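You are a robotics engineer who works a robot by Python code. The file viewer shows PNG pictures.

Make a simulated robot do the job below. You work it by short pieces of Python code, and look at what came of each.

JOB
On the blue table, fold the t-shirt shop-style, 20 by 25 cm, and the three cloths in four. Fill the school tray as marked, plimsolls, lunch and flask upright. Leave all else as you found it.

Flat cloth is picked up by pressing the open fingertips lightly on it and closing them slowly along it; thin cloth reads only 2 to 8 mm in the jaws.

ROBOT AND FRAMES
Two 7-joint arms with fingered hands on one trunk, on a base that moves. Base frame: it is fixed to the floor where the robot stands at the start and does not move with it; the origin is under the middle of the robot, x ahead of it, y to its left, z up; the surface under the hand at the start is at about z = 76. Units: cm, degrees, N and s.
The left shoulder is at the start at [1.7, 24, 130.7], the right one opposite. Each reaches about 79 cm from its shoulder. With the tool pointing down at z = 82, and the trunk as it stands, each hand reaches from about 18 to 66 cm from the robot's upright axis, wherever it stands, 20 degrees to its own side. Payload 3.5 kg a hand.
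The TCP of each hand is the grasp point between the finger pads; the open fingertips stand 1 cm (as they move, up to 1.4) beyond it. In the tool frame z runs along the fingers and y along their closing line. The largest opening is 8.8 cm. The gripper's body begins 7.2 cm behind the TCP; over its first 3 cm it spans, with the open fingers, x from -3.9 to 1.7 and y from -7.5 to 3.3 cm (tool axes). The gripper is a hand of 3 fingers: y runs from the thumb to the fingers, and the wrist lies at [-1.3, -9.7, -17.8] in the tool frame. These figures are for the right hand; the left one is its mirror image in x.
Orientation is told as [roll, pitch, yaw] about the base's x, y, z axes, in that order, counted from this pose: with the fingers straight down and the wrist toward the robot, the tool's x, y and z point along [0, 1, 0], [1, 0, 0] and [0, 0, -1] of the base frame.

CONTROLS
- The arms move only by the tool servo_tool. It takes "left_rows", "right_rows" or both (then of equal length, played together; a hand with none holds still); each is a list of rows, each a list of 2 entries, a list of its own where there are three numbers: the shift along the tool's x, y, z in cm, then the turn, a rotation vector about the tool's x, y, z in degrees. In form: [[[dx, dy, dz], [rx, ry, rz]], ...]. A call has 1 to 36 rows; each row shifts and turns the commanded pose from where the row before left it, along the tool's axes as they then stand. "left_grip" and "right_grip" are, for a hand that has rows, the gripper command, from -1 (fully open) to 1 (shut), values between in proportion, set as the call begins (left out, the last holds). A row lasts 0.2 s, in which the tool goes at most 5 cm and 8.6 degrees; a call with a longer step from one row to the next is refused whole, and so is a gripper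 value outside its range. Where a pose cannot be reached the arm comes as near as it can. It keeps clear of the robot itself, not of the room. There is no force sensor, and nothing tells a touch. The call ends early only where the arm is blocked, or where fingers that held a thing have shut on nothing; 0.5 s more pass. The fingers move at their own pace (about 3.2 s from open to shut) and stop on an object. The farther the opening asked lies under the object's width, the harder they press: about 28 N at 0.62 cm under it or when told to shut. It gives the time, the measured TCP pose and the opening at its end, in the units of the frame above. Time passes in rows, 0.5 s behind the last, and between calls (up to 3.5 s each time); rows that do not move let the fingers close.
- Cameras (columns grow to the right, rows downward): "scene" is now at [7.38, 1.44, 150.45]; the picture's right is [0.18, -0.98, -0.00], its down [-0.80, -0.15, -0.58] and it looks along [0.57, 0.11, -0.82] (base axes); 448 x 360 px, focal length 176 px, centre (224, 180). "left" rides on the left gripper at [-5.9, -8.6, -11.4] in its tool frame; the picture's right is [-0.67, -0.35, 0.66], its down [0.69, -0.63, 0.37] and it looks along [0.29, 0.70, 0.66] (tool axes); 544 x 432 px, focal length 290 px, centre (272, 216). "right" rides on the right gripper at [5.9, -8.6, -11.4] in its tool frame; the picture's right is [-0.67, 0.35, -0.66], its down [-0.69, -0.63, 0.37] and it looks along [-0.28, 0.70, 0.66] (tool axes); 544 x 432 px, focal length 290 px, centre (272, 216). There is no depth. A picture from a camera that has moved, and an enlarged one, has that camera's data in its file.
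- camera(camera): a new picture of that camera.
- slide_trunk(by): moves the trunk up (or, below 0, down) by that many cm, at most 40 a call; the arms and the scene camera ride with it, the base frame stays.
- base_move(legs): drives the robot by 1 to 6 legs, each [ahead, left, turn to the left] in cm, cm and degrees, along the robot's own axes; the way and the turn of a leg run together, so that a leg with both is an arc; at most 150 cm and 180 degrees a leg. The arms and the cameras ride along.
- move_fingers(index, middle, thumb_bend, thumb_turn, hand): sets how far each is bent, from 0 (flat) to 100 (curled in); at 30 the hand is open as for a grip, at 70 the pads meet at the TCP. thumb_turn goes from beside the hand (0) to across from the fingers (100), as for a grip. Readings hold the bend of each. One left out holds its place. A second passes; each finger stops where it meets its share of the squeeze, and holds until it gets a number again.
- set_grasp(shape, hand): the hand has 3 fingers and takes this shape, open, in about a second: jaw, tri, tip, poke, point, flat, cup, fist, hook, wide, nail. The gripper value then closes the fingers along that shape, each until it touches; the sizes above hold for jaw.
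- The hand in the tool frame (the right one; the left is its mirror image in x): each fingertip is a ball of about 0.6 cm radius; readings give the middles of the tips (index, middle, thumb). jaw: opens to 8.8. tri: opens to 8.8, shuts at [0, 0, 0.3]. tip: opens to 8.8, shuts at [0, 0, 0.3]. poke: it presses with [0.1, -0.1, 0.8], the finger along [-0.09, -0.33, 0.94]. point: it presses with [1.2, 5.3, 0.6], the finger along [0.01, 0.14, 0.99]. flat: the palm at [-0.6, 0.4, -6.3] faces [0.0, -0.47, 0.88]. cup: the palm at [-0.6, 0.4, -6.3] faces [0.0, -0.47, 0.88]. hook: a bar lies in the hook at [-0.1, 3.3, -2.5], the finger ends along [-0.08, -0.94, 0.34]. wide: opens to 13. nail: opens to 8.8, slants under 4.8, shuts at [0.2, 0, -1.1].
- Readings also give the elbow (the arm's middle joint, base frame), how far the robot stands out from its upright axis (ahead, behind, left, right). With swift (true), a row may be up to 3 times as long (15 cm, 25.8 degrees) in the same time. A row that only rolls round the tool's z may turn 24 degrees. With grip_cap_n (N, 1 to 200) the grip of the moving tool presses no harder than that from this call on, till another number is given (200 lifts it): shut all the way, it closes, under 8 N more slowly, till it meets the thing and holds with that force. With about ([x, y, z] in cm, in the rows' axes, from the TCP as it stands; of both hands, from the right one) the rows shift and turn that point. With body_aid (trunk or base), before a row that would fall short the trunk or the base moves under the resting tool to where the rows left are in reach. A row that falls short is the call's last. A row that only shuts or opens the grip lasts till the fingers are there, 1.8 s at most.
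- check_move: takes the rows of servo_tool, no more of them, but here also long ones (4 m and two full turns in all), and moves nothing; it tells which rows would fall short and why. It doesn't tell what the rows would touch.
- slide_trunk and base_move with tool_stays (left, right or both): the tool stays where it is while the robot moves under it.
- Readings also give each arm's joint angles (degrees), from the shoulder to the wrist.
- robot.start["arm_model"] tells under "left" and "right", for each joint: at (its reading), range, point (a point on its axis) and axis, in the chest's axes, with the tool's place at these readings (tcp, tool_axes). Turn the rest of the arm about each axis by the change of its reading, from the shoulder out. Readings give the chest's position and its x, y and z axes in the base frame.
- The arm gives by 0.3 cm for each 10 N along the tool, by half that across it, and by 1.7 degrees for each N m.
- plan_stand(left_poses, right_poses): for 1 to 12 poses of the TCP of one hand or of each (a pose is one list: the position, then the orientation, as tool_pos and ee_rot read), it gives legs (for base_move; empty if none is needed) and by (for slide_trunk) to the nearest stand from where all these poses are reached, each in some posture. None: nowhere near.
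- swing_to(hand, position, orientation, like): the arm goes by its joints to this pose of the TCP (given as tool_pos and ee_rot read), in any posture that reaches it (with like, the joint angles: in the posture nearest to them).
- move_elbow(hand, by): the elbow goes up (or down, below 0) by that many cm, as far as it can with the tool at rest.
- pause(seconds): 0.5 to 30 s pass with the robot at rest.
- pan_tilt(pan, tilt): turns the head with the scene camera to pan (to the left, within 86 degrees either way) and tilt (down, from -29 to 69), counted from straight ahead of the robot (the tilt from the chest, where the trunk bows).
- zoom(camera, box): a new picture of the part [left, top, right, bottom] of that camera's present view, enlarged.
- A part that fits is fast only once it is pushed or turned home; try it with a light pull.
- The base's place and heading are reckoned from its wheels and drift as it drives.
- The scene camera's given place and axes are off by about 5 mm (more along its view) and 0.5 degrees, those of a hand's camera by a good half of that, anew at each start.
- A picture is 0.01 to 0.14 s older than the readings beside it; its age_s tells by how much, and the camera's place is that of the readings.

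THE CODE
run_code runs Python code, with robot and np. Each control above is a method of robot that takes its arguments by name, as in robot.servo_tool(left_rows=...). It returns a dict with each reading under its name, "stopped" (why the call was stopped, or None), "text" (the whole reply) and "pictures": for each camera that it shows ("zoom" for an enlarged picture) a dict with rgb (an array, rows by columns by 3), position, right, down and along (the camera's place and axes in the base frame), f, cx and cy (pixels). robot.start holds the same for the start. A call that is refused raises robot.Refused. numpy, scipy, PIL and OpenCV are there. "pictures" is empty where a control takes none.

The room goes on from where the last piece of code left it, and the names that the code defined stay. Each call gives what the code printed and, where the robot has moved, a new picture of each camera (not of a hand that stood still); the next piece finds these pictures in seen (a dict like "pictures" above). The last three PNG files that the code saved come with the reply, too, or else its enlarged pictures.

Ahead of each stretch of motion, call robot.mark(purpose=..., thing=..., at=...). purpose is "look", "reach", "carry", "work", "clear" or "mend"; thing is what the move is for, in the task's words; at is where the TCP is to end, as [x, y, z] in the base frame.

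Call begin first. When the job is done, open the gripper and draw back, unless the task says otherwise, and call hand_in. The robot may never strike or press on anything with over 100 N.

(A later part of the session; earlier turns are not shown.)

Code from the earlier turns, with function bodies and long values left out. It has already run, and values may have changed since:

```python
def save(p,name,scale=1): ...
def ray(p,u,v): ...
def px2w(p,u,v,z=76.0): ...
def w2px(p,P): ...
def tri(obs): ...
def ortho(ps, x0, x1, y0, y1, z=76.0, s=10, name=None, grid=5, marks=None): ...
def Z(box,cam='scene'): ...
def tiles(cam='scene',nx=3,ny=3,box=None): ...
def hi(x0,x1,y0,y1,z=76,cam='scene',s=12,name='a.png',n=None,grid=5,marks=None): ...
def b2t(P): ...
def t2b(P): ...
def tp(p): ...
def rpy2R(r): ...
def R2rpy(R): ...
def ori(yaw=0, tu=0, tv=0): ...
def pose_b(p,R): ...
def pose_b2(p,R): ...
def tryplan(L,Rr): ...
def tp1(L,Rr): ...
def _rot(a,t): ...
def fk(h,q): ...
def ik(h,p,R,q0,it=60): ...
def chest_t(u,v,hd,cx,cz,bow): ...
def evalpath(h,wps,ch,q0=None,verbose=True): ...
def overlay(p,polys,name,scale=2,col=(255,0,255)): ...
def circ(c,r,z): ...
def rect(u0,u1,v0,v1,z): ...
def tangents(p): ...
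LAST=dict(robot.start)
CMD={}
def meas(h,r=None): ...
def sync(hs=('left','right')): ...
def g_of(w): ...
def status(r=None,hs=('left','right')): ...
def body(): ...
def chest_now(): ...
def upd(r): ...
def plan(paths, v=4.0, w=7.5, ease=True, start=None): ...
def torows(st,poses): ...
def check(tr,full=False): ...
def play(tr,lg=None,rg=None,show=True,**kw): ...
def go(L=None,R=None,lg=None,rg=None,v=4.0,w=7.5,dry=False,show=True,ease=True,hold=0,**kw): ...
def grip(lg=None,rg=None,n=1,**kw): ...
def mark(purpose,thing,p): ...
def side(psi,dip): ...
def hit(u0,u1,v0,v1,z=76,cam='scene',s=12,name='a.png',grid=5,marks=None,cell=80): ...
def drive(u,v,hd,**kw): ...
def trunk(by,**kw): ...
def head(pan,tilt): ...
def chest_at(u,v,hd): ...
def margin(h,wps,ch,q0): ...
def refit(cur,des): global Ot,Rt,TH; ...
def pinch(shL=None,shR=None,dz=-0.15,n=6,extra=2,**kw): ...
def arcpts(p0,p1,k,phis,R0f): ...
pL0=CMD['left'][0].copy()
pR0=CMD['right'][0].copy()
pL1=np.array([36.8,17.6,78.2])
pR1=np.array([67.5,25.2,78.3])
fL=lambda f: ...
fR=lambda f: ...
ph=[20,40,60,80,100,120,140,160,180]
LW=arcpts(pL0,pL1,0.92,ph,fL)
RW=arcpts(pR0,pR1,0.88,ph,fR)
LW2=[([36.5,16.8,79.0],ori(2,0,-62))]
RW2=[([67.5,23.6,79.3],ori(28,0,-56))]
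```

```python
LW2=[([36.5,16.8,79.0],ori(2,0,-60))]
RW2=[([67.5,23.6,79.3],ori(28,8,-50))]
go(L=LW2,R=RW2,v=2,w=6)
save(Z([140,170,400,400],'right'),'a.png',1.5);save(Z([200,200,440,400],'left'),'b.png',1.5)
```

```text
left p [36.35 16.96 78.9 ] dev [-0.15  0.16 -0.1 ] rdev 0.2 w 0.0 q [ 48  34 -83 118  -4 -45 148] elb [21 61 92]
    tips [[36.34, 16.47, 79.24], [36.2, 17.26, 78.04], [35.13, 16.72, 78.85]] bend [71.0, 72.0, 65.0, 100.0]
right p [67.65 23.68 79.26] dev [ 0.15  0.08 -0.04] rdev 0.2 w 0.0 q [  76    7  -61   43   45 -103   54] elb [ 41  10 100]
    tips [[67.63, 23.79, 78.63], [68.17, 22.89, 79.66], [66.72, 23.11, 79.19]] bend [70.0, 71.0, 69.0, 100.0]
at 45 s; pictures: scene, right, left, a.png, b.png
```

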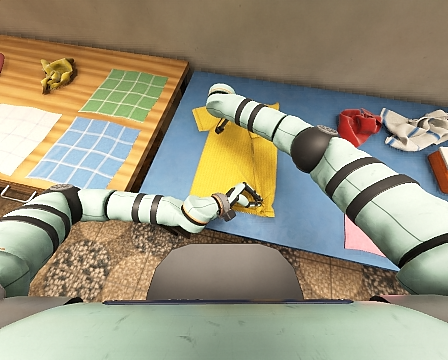

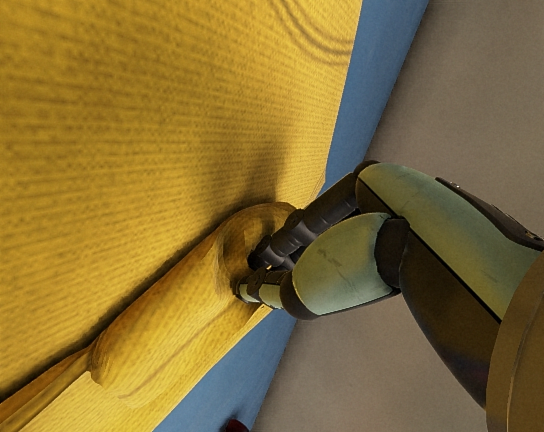

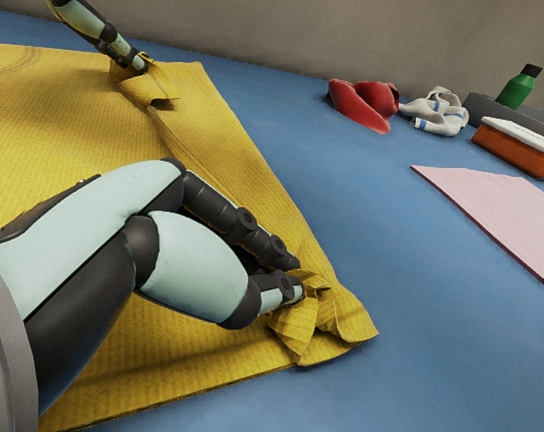

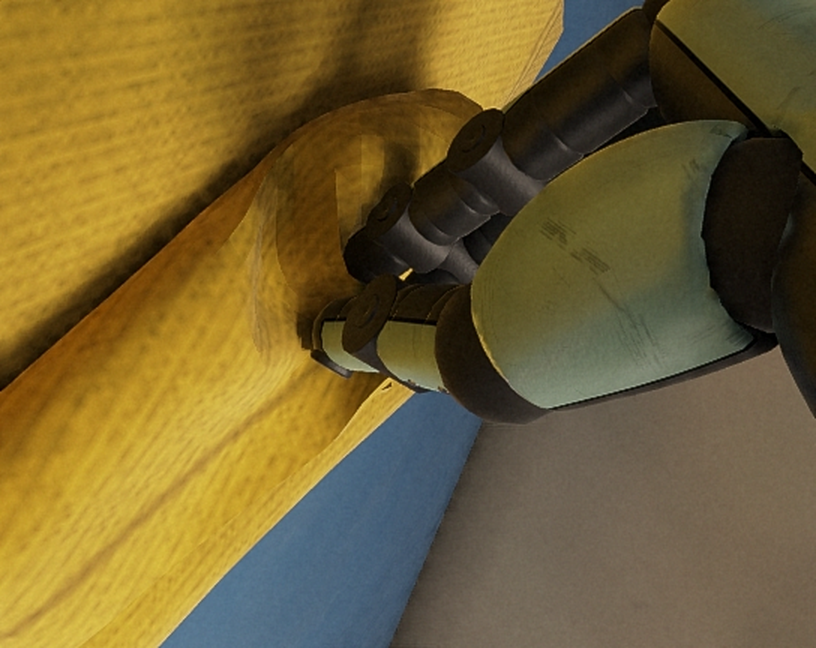

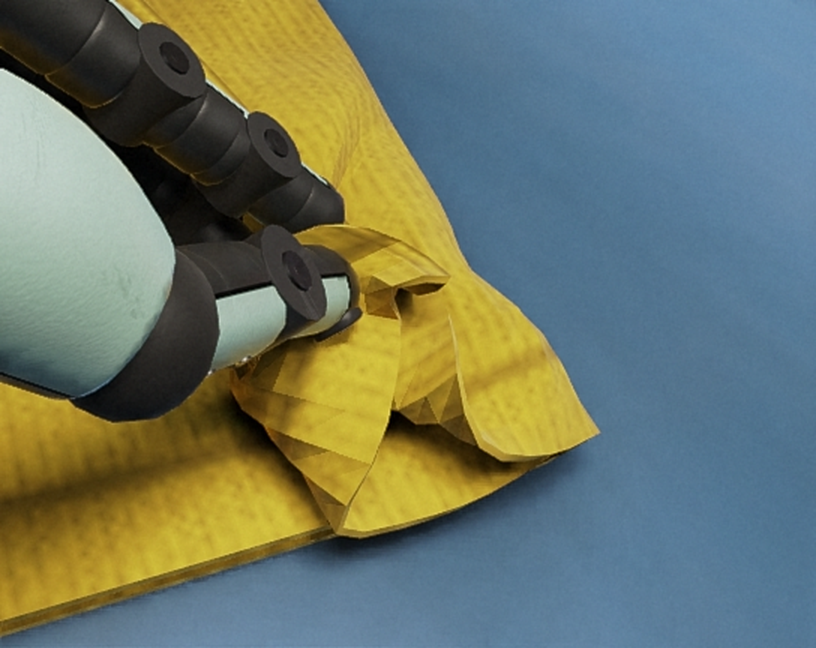

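```python
mark('clear','t-shirt',[64,24,88])
pl,Rl=CMD['left'];pr,Rr=CMD['right']
tr=plan({'left':[(pl+[0,3.5,2.5],Rl),([38,30,88],ori(-10,0,-25))],'right':[(pr+[-0.5,1.8,3],Rr),([62,18,90],ori(20,5,-25))]},v=[1.6,4])
tr={h:[CMD[h]]*5+tr[h] for h in tr}
if check(tr): play(tr,lg=g_of(3.8),rg=g_of(3.8))
hit(25,90,-5,55,z=76.5,s=13);
```

```text
left p [37.91 30.08 87.96] dev [-0.09  0.08 -0.04] rdev 0.4 w 3.89 q [ 84  59 -92 141  38 -63 128] elb [ 26  68 111]
    tips [[40.27, 29.13, 88.08], [40.54, 30.39, 87.52], [35.36, 30.31, 87.62]] bend [53.0, 53.0, 52.0, 100.0]
right p [62.1  18.02 90.01] dev [0.1  0.02 0.01] rdev 0.4 w 3.83 q [  61   29  -38   98   65 -134   79] elb [42 -4 97]
    tips [[64.28, 19.09, 89.27], [64.8, 17.98, 89.94], [59.63, 17.09, 89.98]] bend [52.0, 53.0, 52.0, 100.0]
at 50 s; pictures: scene, right, left, a.png
```

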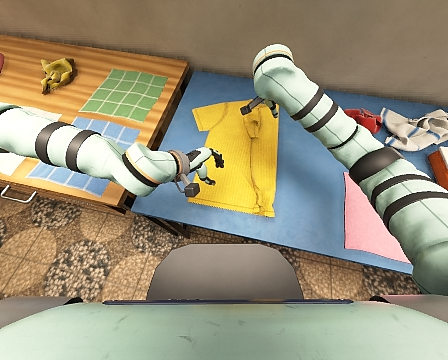

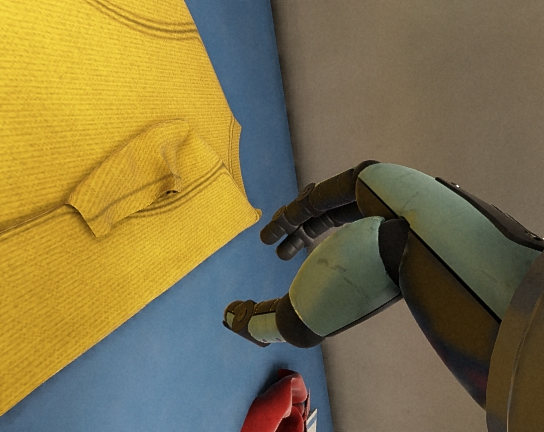

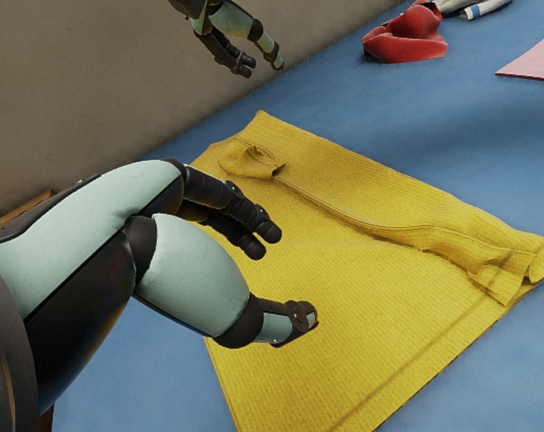

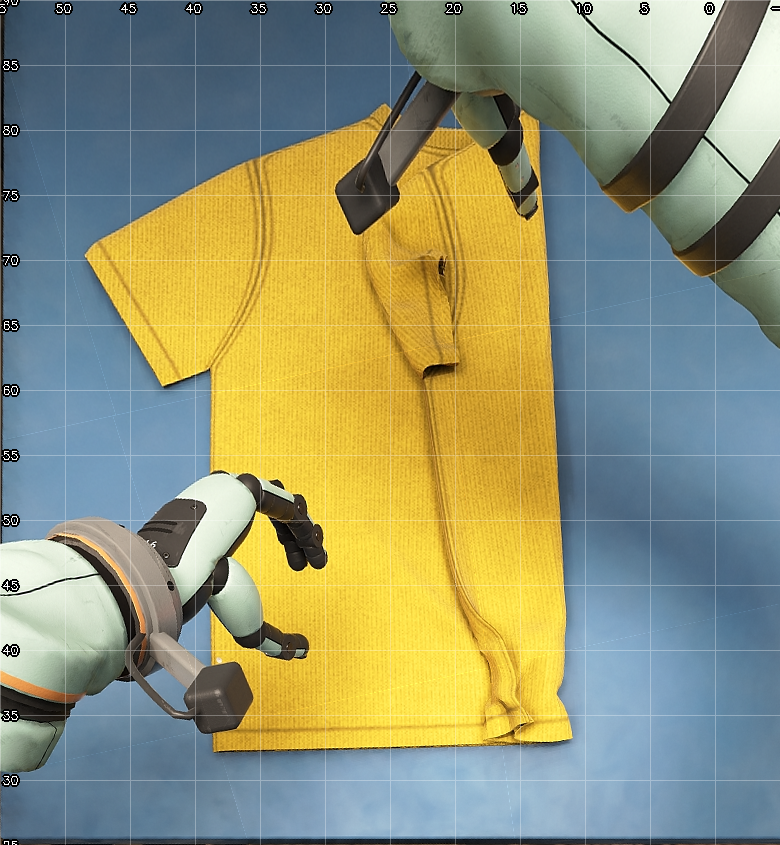

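```python
mark('reach','t-shirt',[68,45,77.3])
drive(3,22.5,-14)
status()
V4=hit(22,98,-5,58,z=76.3,s=12);
```

```text
base(t) [ 2.8 22.9] hd -14.1 chest [  5.3  22.4 112.3] bow 10.0 trunk [-20.1, 25.4] out [63.0, 26.0, 48.0, 39.0] head [-0.1, 54.9] t 51.4
left p [38.84 16.07 87.97] dev [0. 0. 0.] rdev 0.0 w 3.89 q [ 84  59 -92 141  38 -63 128] elb [ 45  55 111]
    tips [[40.53, 14.17, 88.09], [41.34, 15.18, 87.53], [36.67, 17.42, 87.63]] bend [53.0, 53.0, 52.0, 100.0]
right p [55.07 -5.55 90.01] dev [0. 0. 0.] rdev 0.0 w 3.83 q [  61   29  -38   98   65 -134   79] elb [ 27 -16  97]
    tips [[57.5, -5.57, 89.27], [57.46, -6.79, 89.93], [52.44, -5.26, 89.99]] bend [52.0, 53.0, 52.0, 100.0]
at 51 s; pictures: scene, right, left, a.png
```

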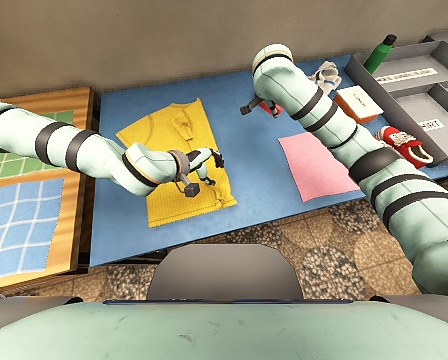

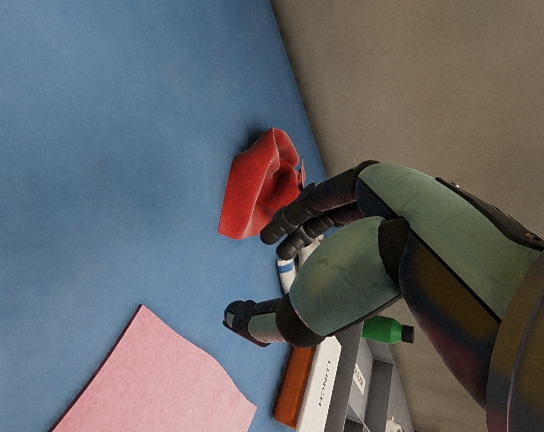

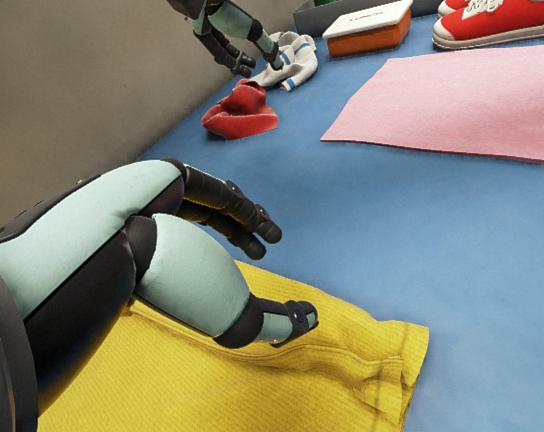

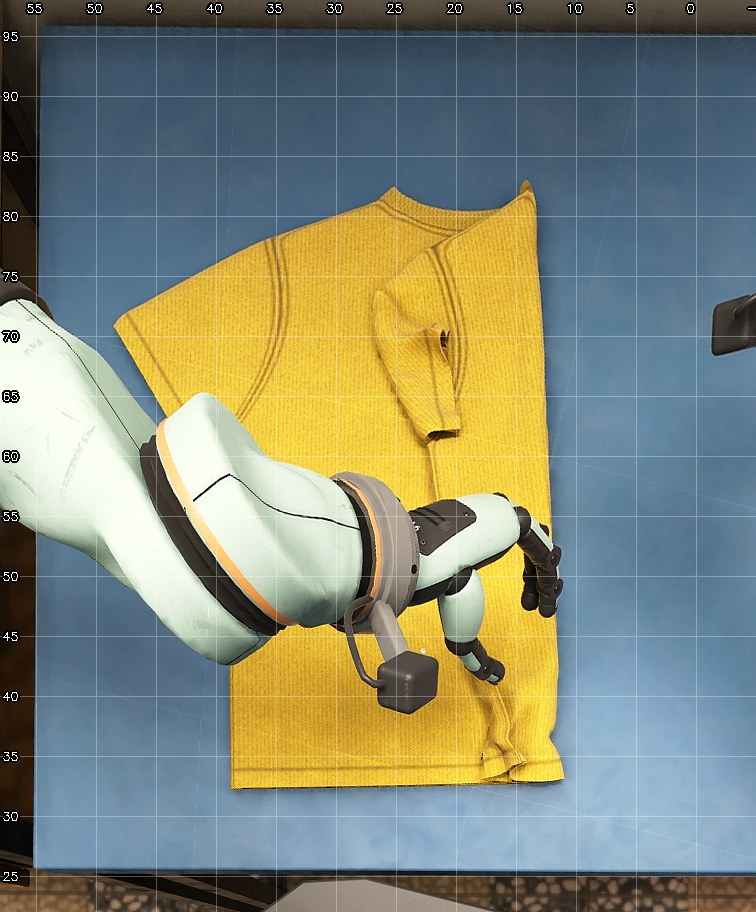

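```python
a=Z([160,95,225,150]); b=Z([195,175,255,223]); c=Z([290,290,450,432],'left')
save(a,'a.png',2);save(b,'b.png',2);save(c,'c.png',1.6)
ZA,ZB,ZC=tp(a),tp(b),tp(c)
```

```text
at 51 s; pictures: a.png, b.png, c.png
```

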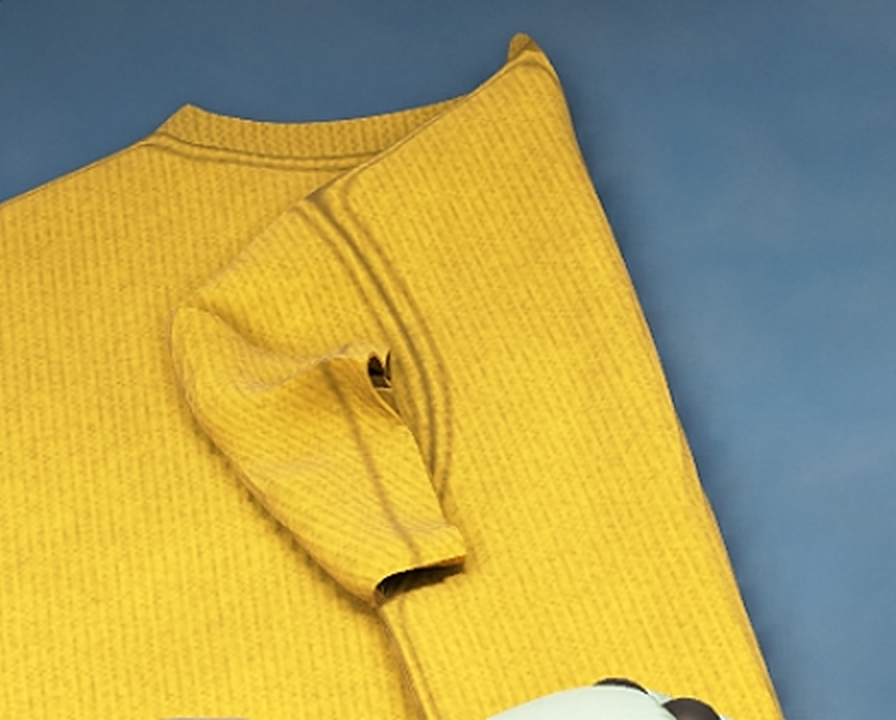

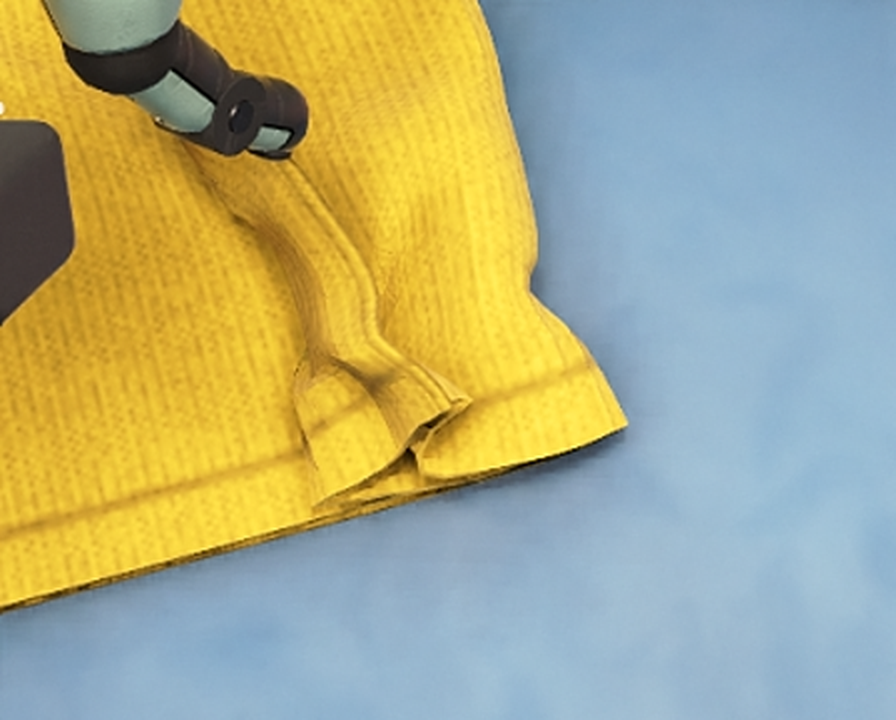

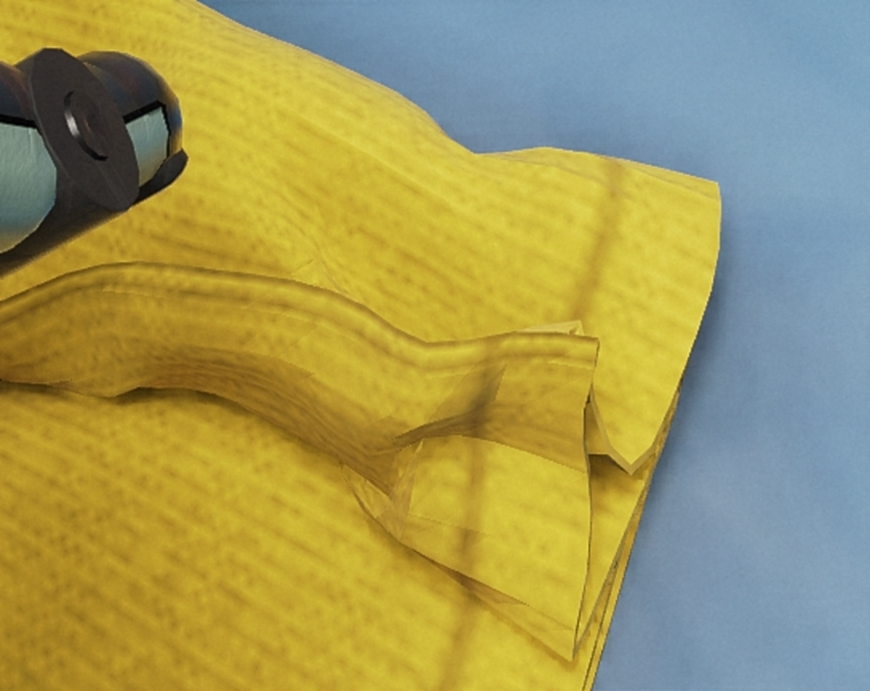

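```python
print(tri([(ZB,470/2,400/2),(ZC,598/1.6,340/1.6)]), tri([(ZB,315/2,508/2),(ZC,572/1.6,660/1.6)]), tri([(ZB,626/2,428/2),(ZC,720/1.6,183/1.6)]), tri([(ZB,378/2,338/2),(ZC,420/1.6,340/1.6)]))
mark('mend','t-shirt',[68.5,21.5,78])
Lw=[([55,22,87],ori(-25,0,-12)),([68.3,21.6,83],ori(-10))]
Rw=[([44,4,86],ori(0,0,-5)),([36.0,11.5,81],ori(0,0,10))]
go(L=Lw,R=Rw,lg=g_of(4.2),rg=g_of(3.2))
a=Z([170,170,420,400],'left'); save(a,'a.png',2); ZD=tp(a)
b=Z([60,170,360,432],'right'); save(b,'b.png',2); ZE=tp(b)
```

```text
(array([33.78060765, 14.44185703, 77.83059305]), [0.27084902599638927, 0.2708490259963842]) (array([32.944882  , 17.99796954, 76.17337617]), [0.15795858207070204, 0.15795858207069643]) (array([33.0088997 , 11.08820347, 76.19955309]), [0.08272163116526637, 0.08272163116526396]) (array([35.59634017, 15.8341835 , 78.28629384]), [0.0352097553452929, 0.03520975534529405])
left p [68.29 21.6  82.98] dev [-0.01  0.   -0.02] rdev 0.2 w 4.16 q [  96   46 -102   84   70  -57   99] elb [ 47  47 114]
    tips [[70.88, 20.6, 82.65], [71.01, 22.07, 82.68], [65.5, 22.15, 82.75]] bend [51.0, 52.0, 51.0, 100.0]
right p [36.14 11.49 80.96] dev [ 0.14 -0.01 -0.04] rdev 0.3 w 3.27 q [  28   26  -49  136   46 -114   95] elb [ 13 -15  86]
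    tips [[38.38, 12.04, 80.67], [38.32, 10.72, 80.57], [33.85, 11.5, 80.79]] bend [55.0, 55.0, 54.0, 100.0]
at 54 s; pictures: scene, right, left, a.png, b.png
```

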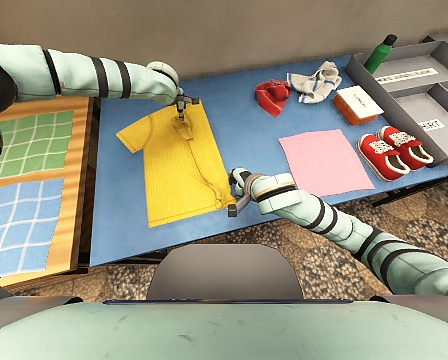

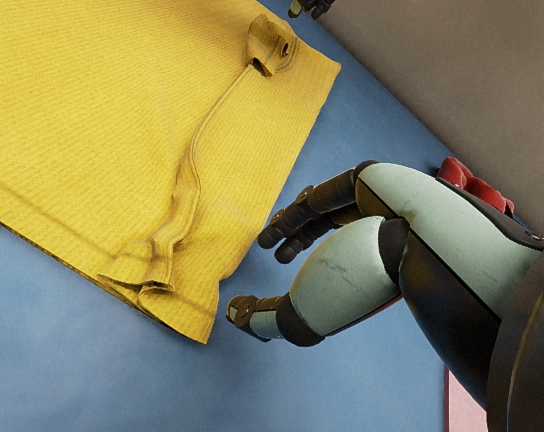

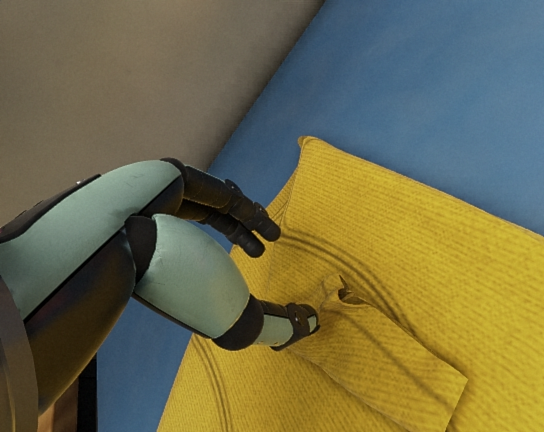

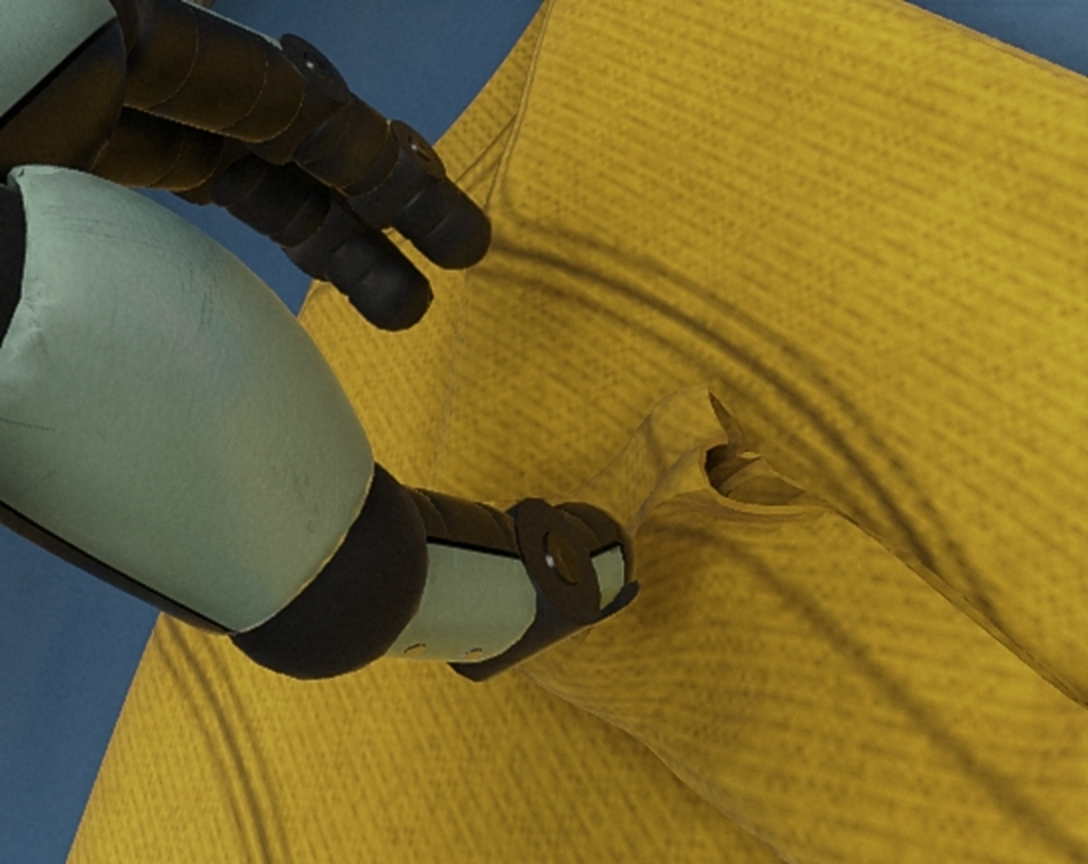

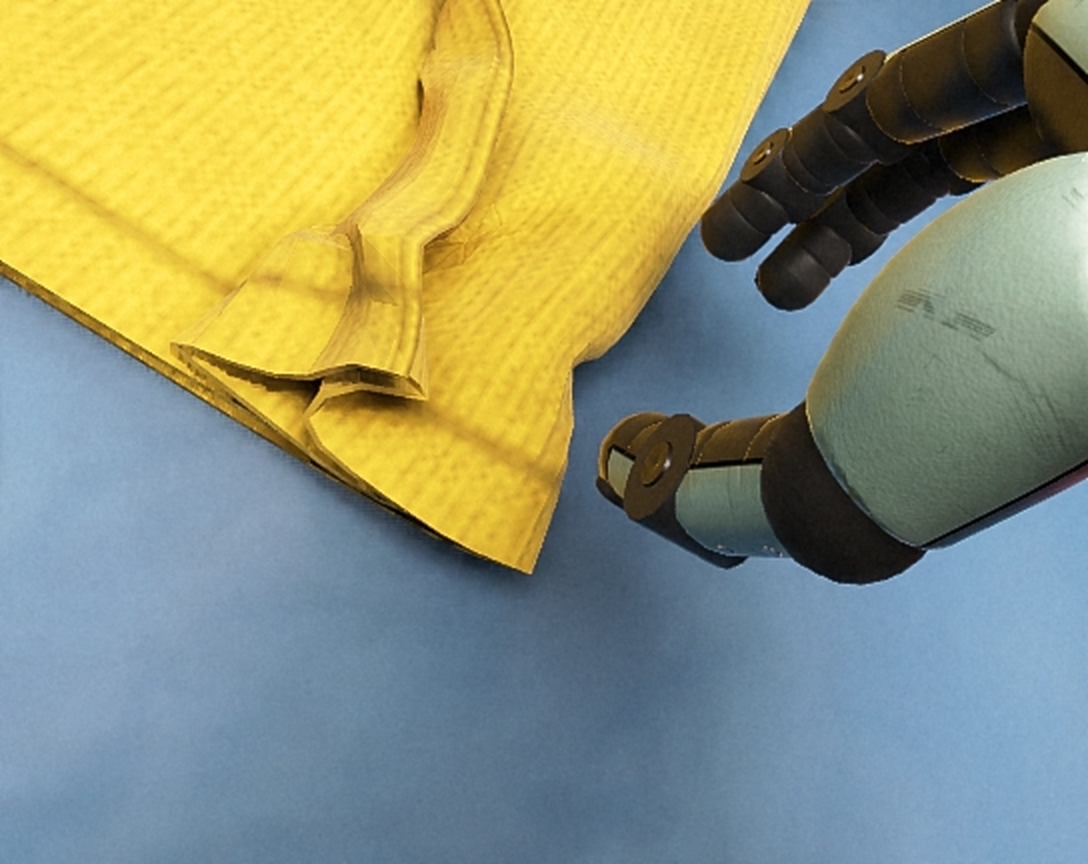

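```python
ZF=tp(Z([225,0,325,85],'right')); save(ZF,'a.png',1.6)
print('ridge',tri([(ZA,368/2,358/2),(ZD,705/2,450/2)]), tri([(ZA,378/2,345/2),(ZD,705/2,388/2)]))
print('hem tip',tri([(ZC,598/1.6,340/1.6),(ZE,422/2,385/2)]),'U',tri([(ZC,572/1.6,660/1.6),(ZE,175/2,347/2)]),'corner',tri([(ZC,720/1.6,183/1.6),(ZE,531/2,572/2)]),'kink',tri([(ZC,420/1.6,340/1.6),(ZE,415/2,240/2)]))
```

```text
ridge (array([67.10186807, 21.05188164, 79.56252062]), [0.07888885720335777, 0.07888885720336333]) (array([68.40595627, 20.65217718, 78.59858424]), [0.16199065053031178, 0.1619906505303179])
hem tip (array([33.59397503, 14.72945657, 78.66869847]), [0.18975330861866693, 0.18975330861866396]) U (array([32.96776711, 18.05437762, 76.0996718 ]), [0.11661322252470283, 0.11661322252470475]) corner (array([32.95754152, 11.23452512, 76.62303354]), [0.09588273776369649, 0.09588273776369312]) kink (array([35.38668258, 16.05335359, 79.12560563]), [0.009216714613682743, 0.009216714613683112])
at 54 s; pictures: a.png
```

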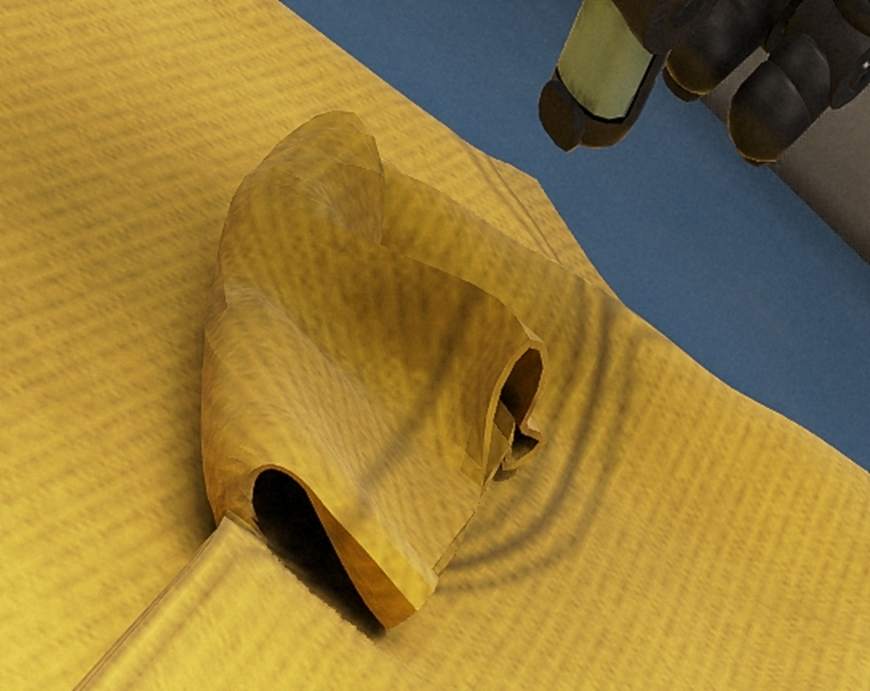

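```python
go(L=[([67.9,22.3,78.6],ori(-5))],v=2,show=False)
grip(lg=1,n=3)
save(Z([170,170,420,400],'left'),'b.png',1.5)
go(L=[([67.9,21,83],ori(-5,0,-3)),([68,14,88],ori(-8,0,-8)),([68,5,86],ori(-12,0,-12))],v=2.8)
save(Z([140,75,260,175]),'a.png',2)
```

```text
left p [67.93 22.3  78.55] dev [ 0.03  0.   -0.05] rdev 0.3 w 0.0 q [  91   43 -102   81   65  -59  108] elb [ 47  47 111]
    tips [[68.24, 21.68, 78.15], [68.0, 23.16, 78.25], [67.08, 22.39, 78.16]] bend [69.0, 72.0, 70.0, 100.0]
left p [68.02  4.99 86.02] dev [ 0.02 -0.01  0.02] rdev 0.1 w 0.0 q [ 97  25 -94  62  75 -53  97] elb [ 46  36 112]
    tips [[68.32, 4.22, 85.78], [68.21, 5.86, 85.71], [67.31, 4.95, 85.64]] bend [68.0, 72.0, 70.0, 100.0]
at 61 s; pictures: scene, left, b.png, a.png
```

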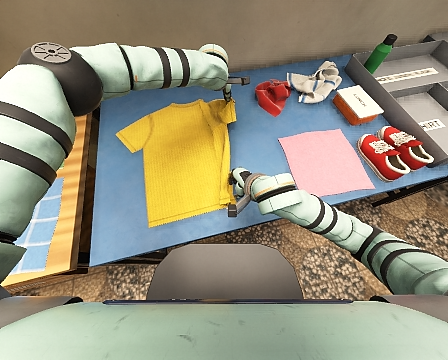

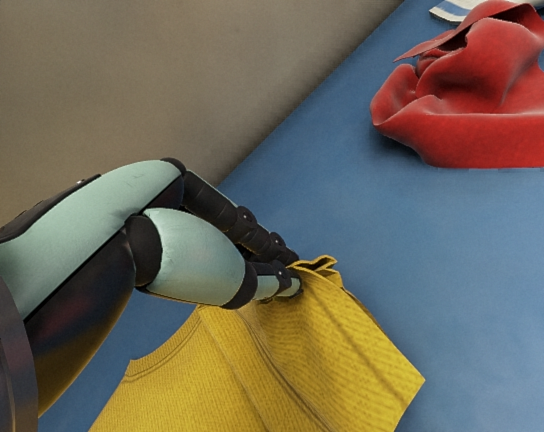

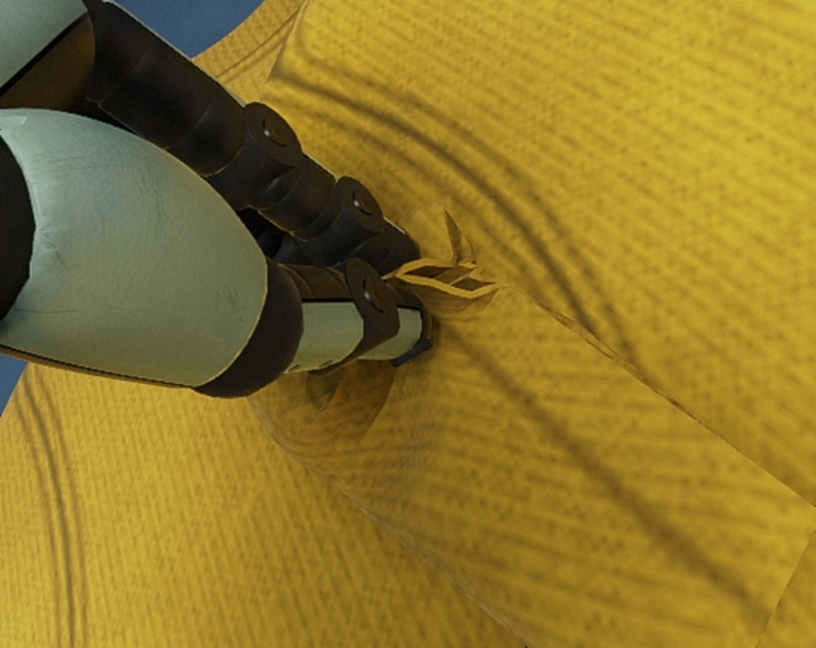

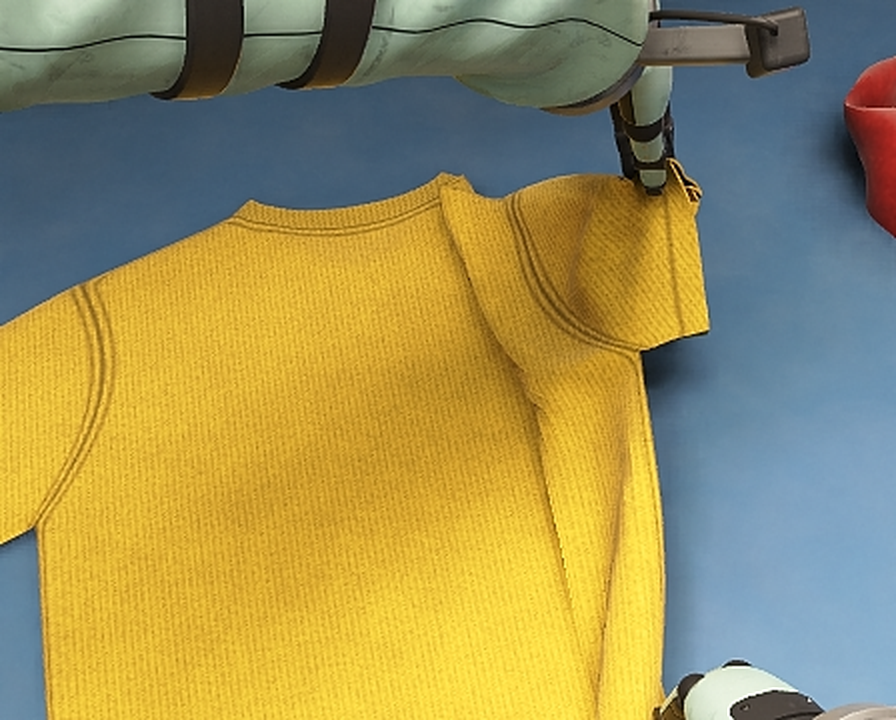

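```python
ZE=tp(Z([0,0,400,400],'right')); save(ZE,'a.png',2)
ZG=tp(Z([195,165,265,221])); save(ZG,'b.png',2)
hit(25,90,-8,52,z=76.4,s=13,name='c.png');
```

```text
at 62 s; pictures: a.png, b.png, c.png
```

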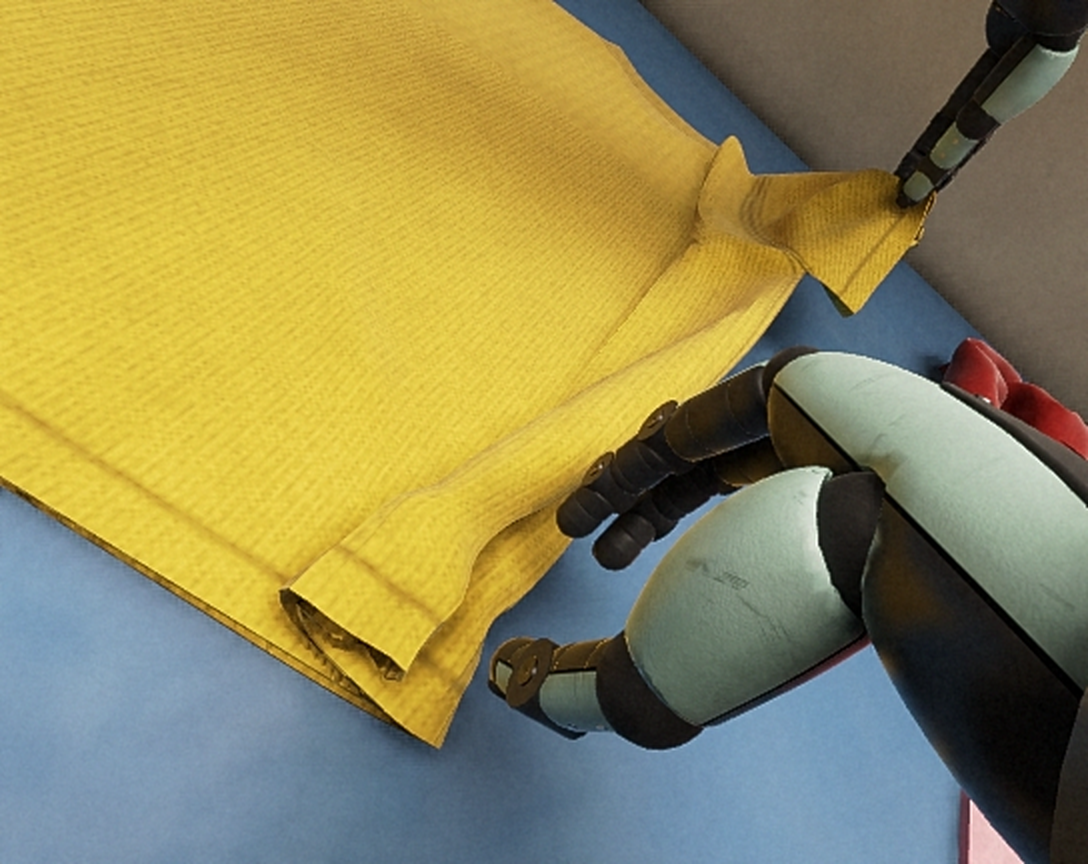

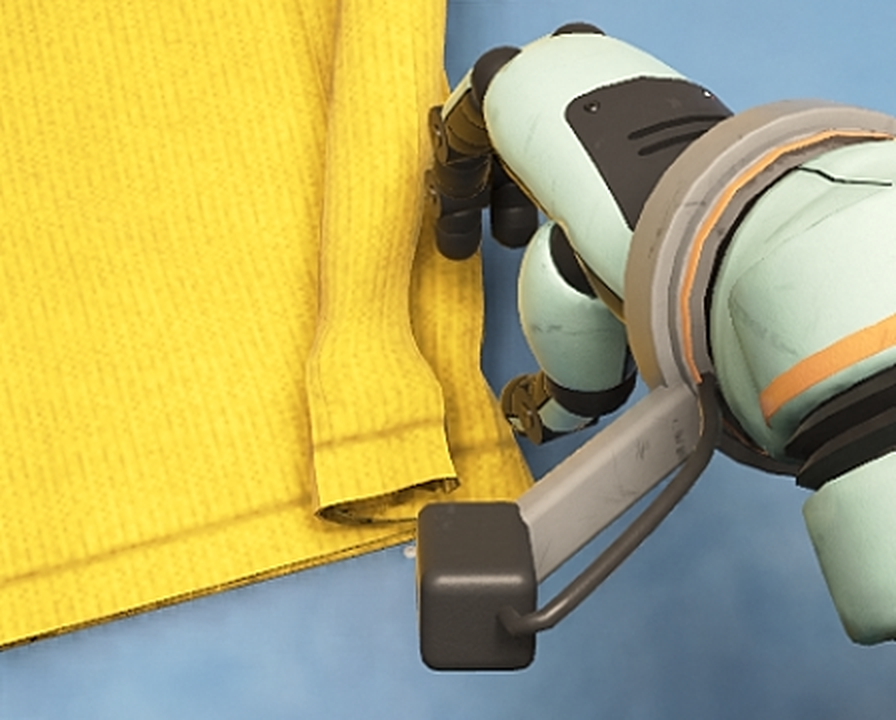

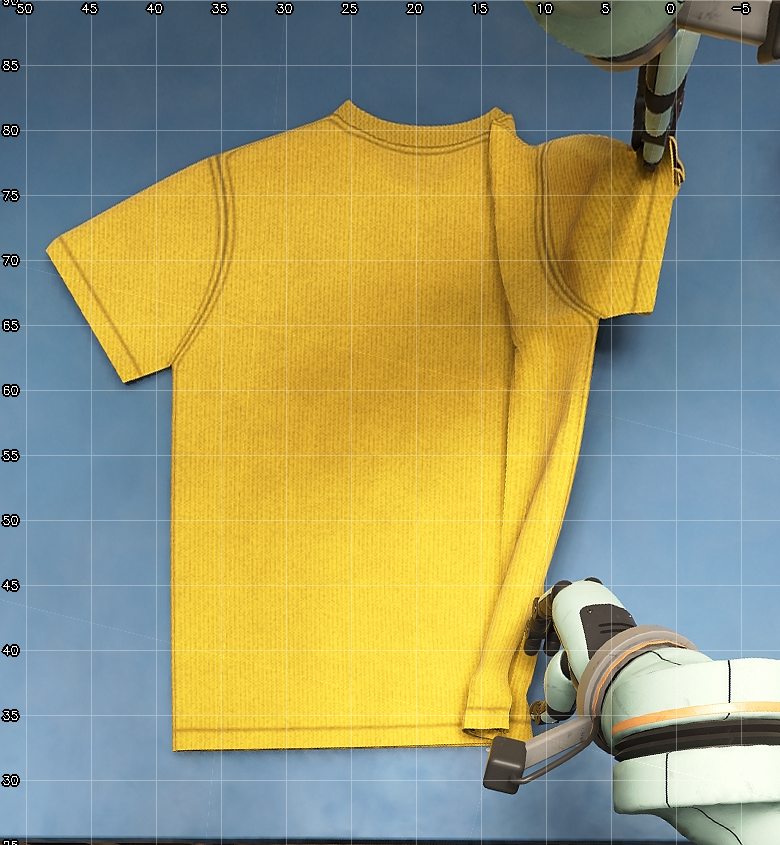

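```python
print('corner',tri([(ZE,402/2,672/2),(ZG,457/2,482/2)]),'\nkink',tri([(ZE,466/2,592/2),(ZG,442/2,400/2)]),'\nU',tri([(ZE,282/2,593/2),(ZG,316/2,515/2)]))
Rh=ori(90,0,35)
wps=[([35,9.8,80.8],Rh)]
evalpath('right',wps+[([34.6,13.6,78.7],Rh),([35,6,82],ori(90,0,35)),([34.8,17.5,78.5],ori(90,0,-30))],chest_now(),LAST['right_joint angles'])
go(R=wps,dry=True);
```

```text
corner (array([33.49129069, 13.08011481, 77.49768083]), [0.08288722494317301, 0.08288722494317241]) 
kink (array([34.52250524, 13.27822063, 80.68225856]), [0.08799318428769626, 0.08799318428769282]) 
U (array([33.34952559, 16.55384008, 77.91848198]), [0.03518794712087779, 0.03518794712086372])
right [35.   9.8 80.8] err 0.0 0 q [  92   53 -125  108   24   44   12] elb [ 27 -23 113] wr [36 -8 90]
right [34.6 13.6 78.7] err 0.0 0 q [  87   48 -120  107   28   37   11] elb [ 28 -22 110] wr [36 -5 88]
right [35  6 82] err 0.0 0 q [  94   59 -127  108   16   50   15] elb [ 25 -25 114] wr [ 36 -12  91]
right [34.8 17.5 78.5] err 0.0 0 q [ 146  -12 -143  106   49   14   69] elb [ 28  15 126] wr [36 18 99]
14 rows: every row is in reach
right fingertips at the last pose, as now bent (base frame): [[31.4, 18.3, 81.7], [32.8, 18.6, 81.8], [32.7, 14.7, 79.3]]
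at 62 s; pictures: scene
```

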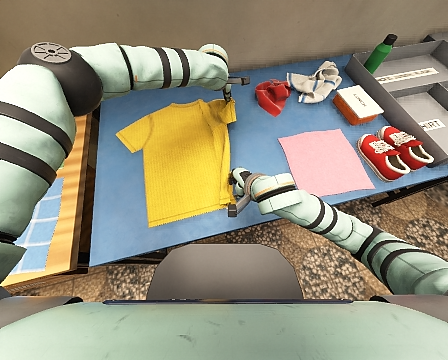

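```python
go(R=[([35.3,8.5,82],ori(35,0,18)),([34.8,9.6,81.0],Rh)],rg=g_of(2.4))
ZH=tp(Z([140,150,400,400],'right')); save(ZH,'a.png',2)
ZG2=tp(Z([195,165,265,221])); save(ZG2,'b.png',2)
```

```text
right p [34.88  9.59 80.96] dev [ 0.08 -0.01 -0.04] rdev 0.2 w 2.35 q [ 33  49 -46 109 136 -61 -63] elb [ 12 -25  93]
    tips [[34.37, 11.25, 81.75], [35.82, 11.27, 81.68], [34.92, 8.17, 79.73]] bend [59.0, 59.0, 59.0, 100.0]
at 65 s; pictures: scene, right, a.png, b.png
```

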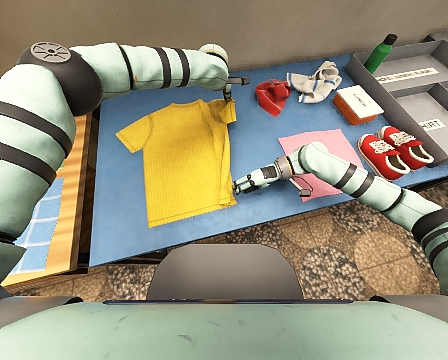

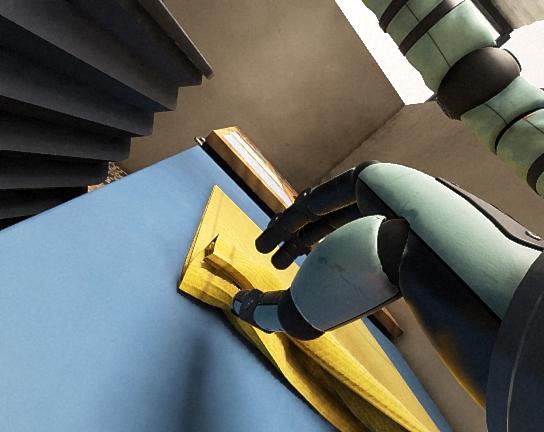

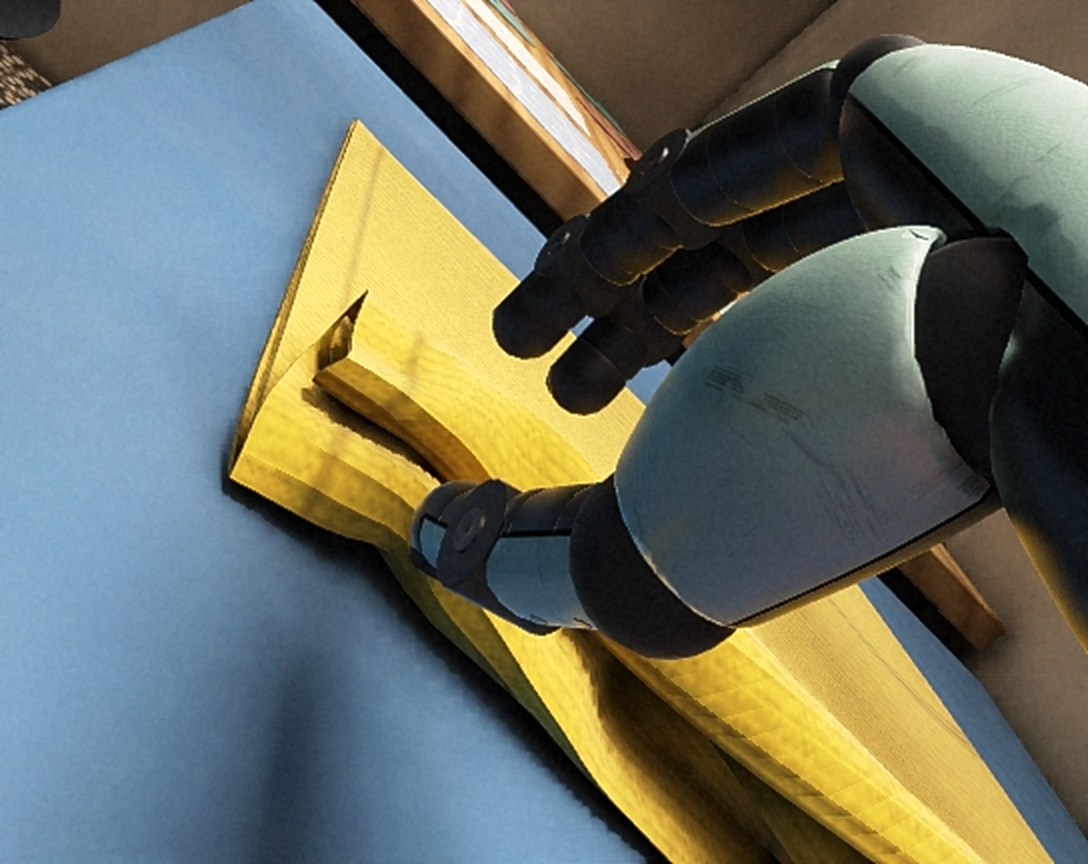

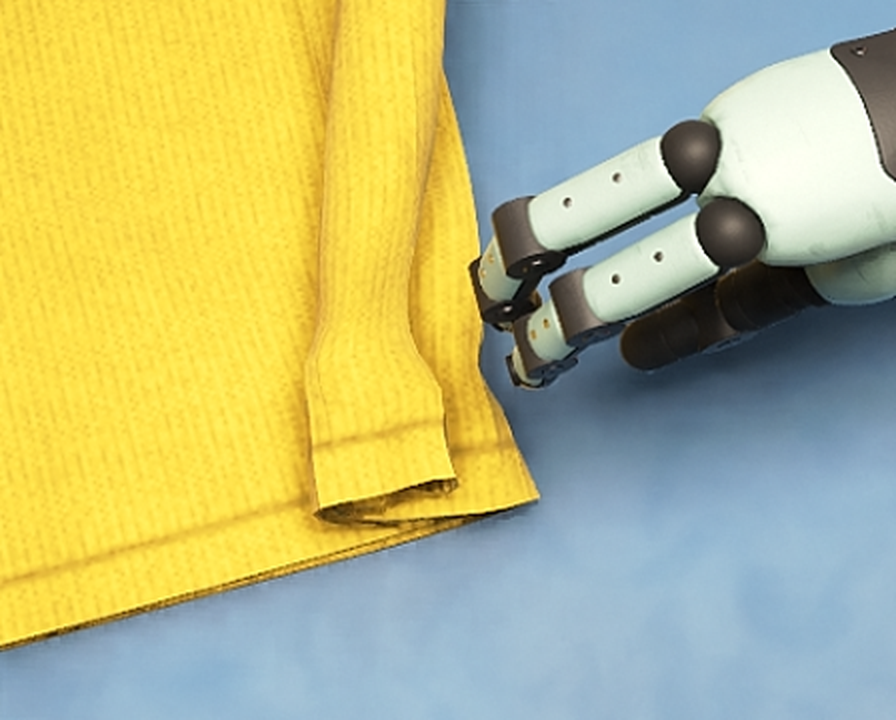

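```python
for nm,a,b in [('top',(351,354),(456,477)),('low',(314,380),(457,488)),('U',(367,291),(316,515)),('fold',(230,475),(538,498))]:
    X,e=tri([(ZH,a[0]/2,a[1]/2),(ZG2,b[0]/2,b[1]/2)]); print(nm,np.round(X,2),np.round(e,2))
```

```text
top [33.32 13.08 78.56] [0.03 0.03]
low [33.24 13.04 77.74] [0.02 0.02]
U [33.33 16.52 78.48] [0.1 0.1]
fold [32.93 11.01 76.43] [0.02 0.02]
at 65 s; pictures: none, as the robot has not moved
```

```python
Rh=ori(90,0,26)
go(R=[([34.6,12.0,79.6],ori(90,0,30)),([34.5,13.55,78.5],Rh)],v=1.5)
save(Z([140,150,400,400],'right'),'a.png',1.6)
grip(rg=1,n=3)
save(Z([140,150,400,400],'right'),'b.png',1.6)
```

```text
right p [34.6  13.55 78.52] dev [0.1  0.   0.02] rdev 0.3 w 2.35 q [ 40  46 -56 111 118 -53 -51] elb [ 15 -23  94]
    tips [[34.1, 15.31, 79.04], [35.55, 15.32, 78.97], [34.64, 11.96, 77.52]] bend [59.0, 59.0, 59.0, 100.0]
right p [34.61 13.54 78.51] dev [ 0.11 -0.01  0.01] rdev 0.3 w 0.0 q [ 40  46 -56 111 118 -53 -51] elb [ 15 -23  94]
    tips [[34.11, 13.12, 78.23], [35.46, 13.87, 78.27], [34.84, 13.38, 78.2]] bend [72.0, 71.0, 70.0, 100.0]
at 69 s; pictures: scene, right, a.png, b.png
```

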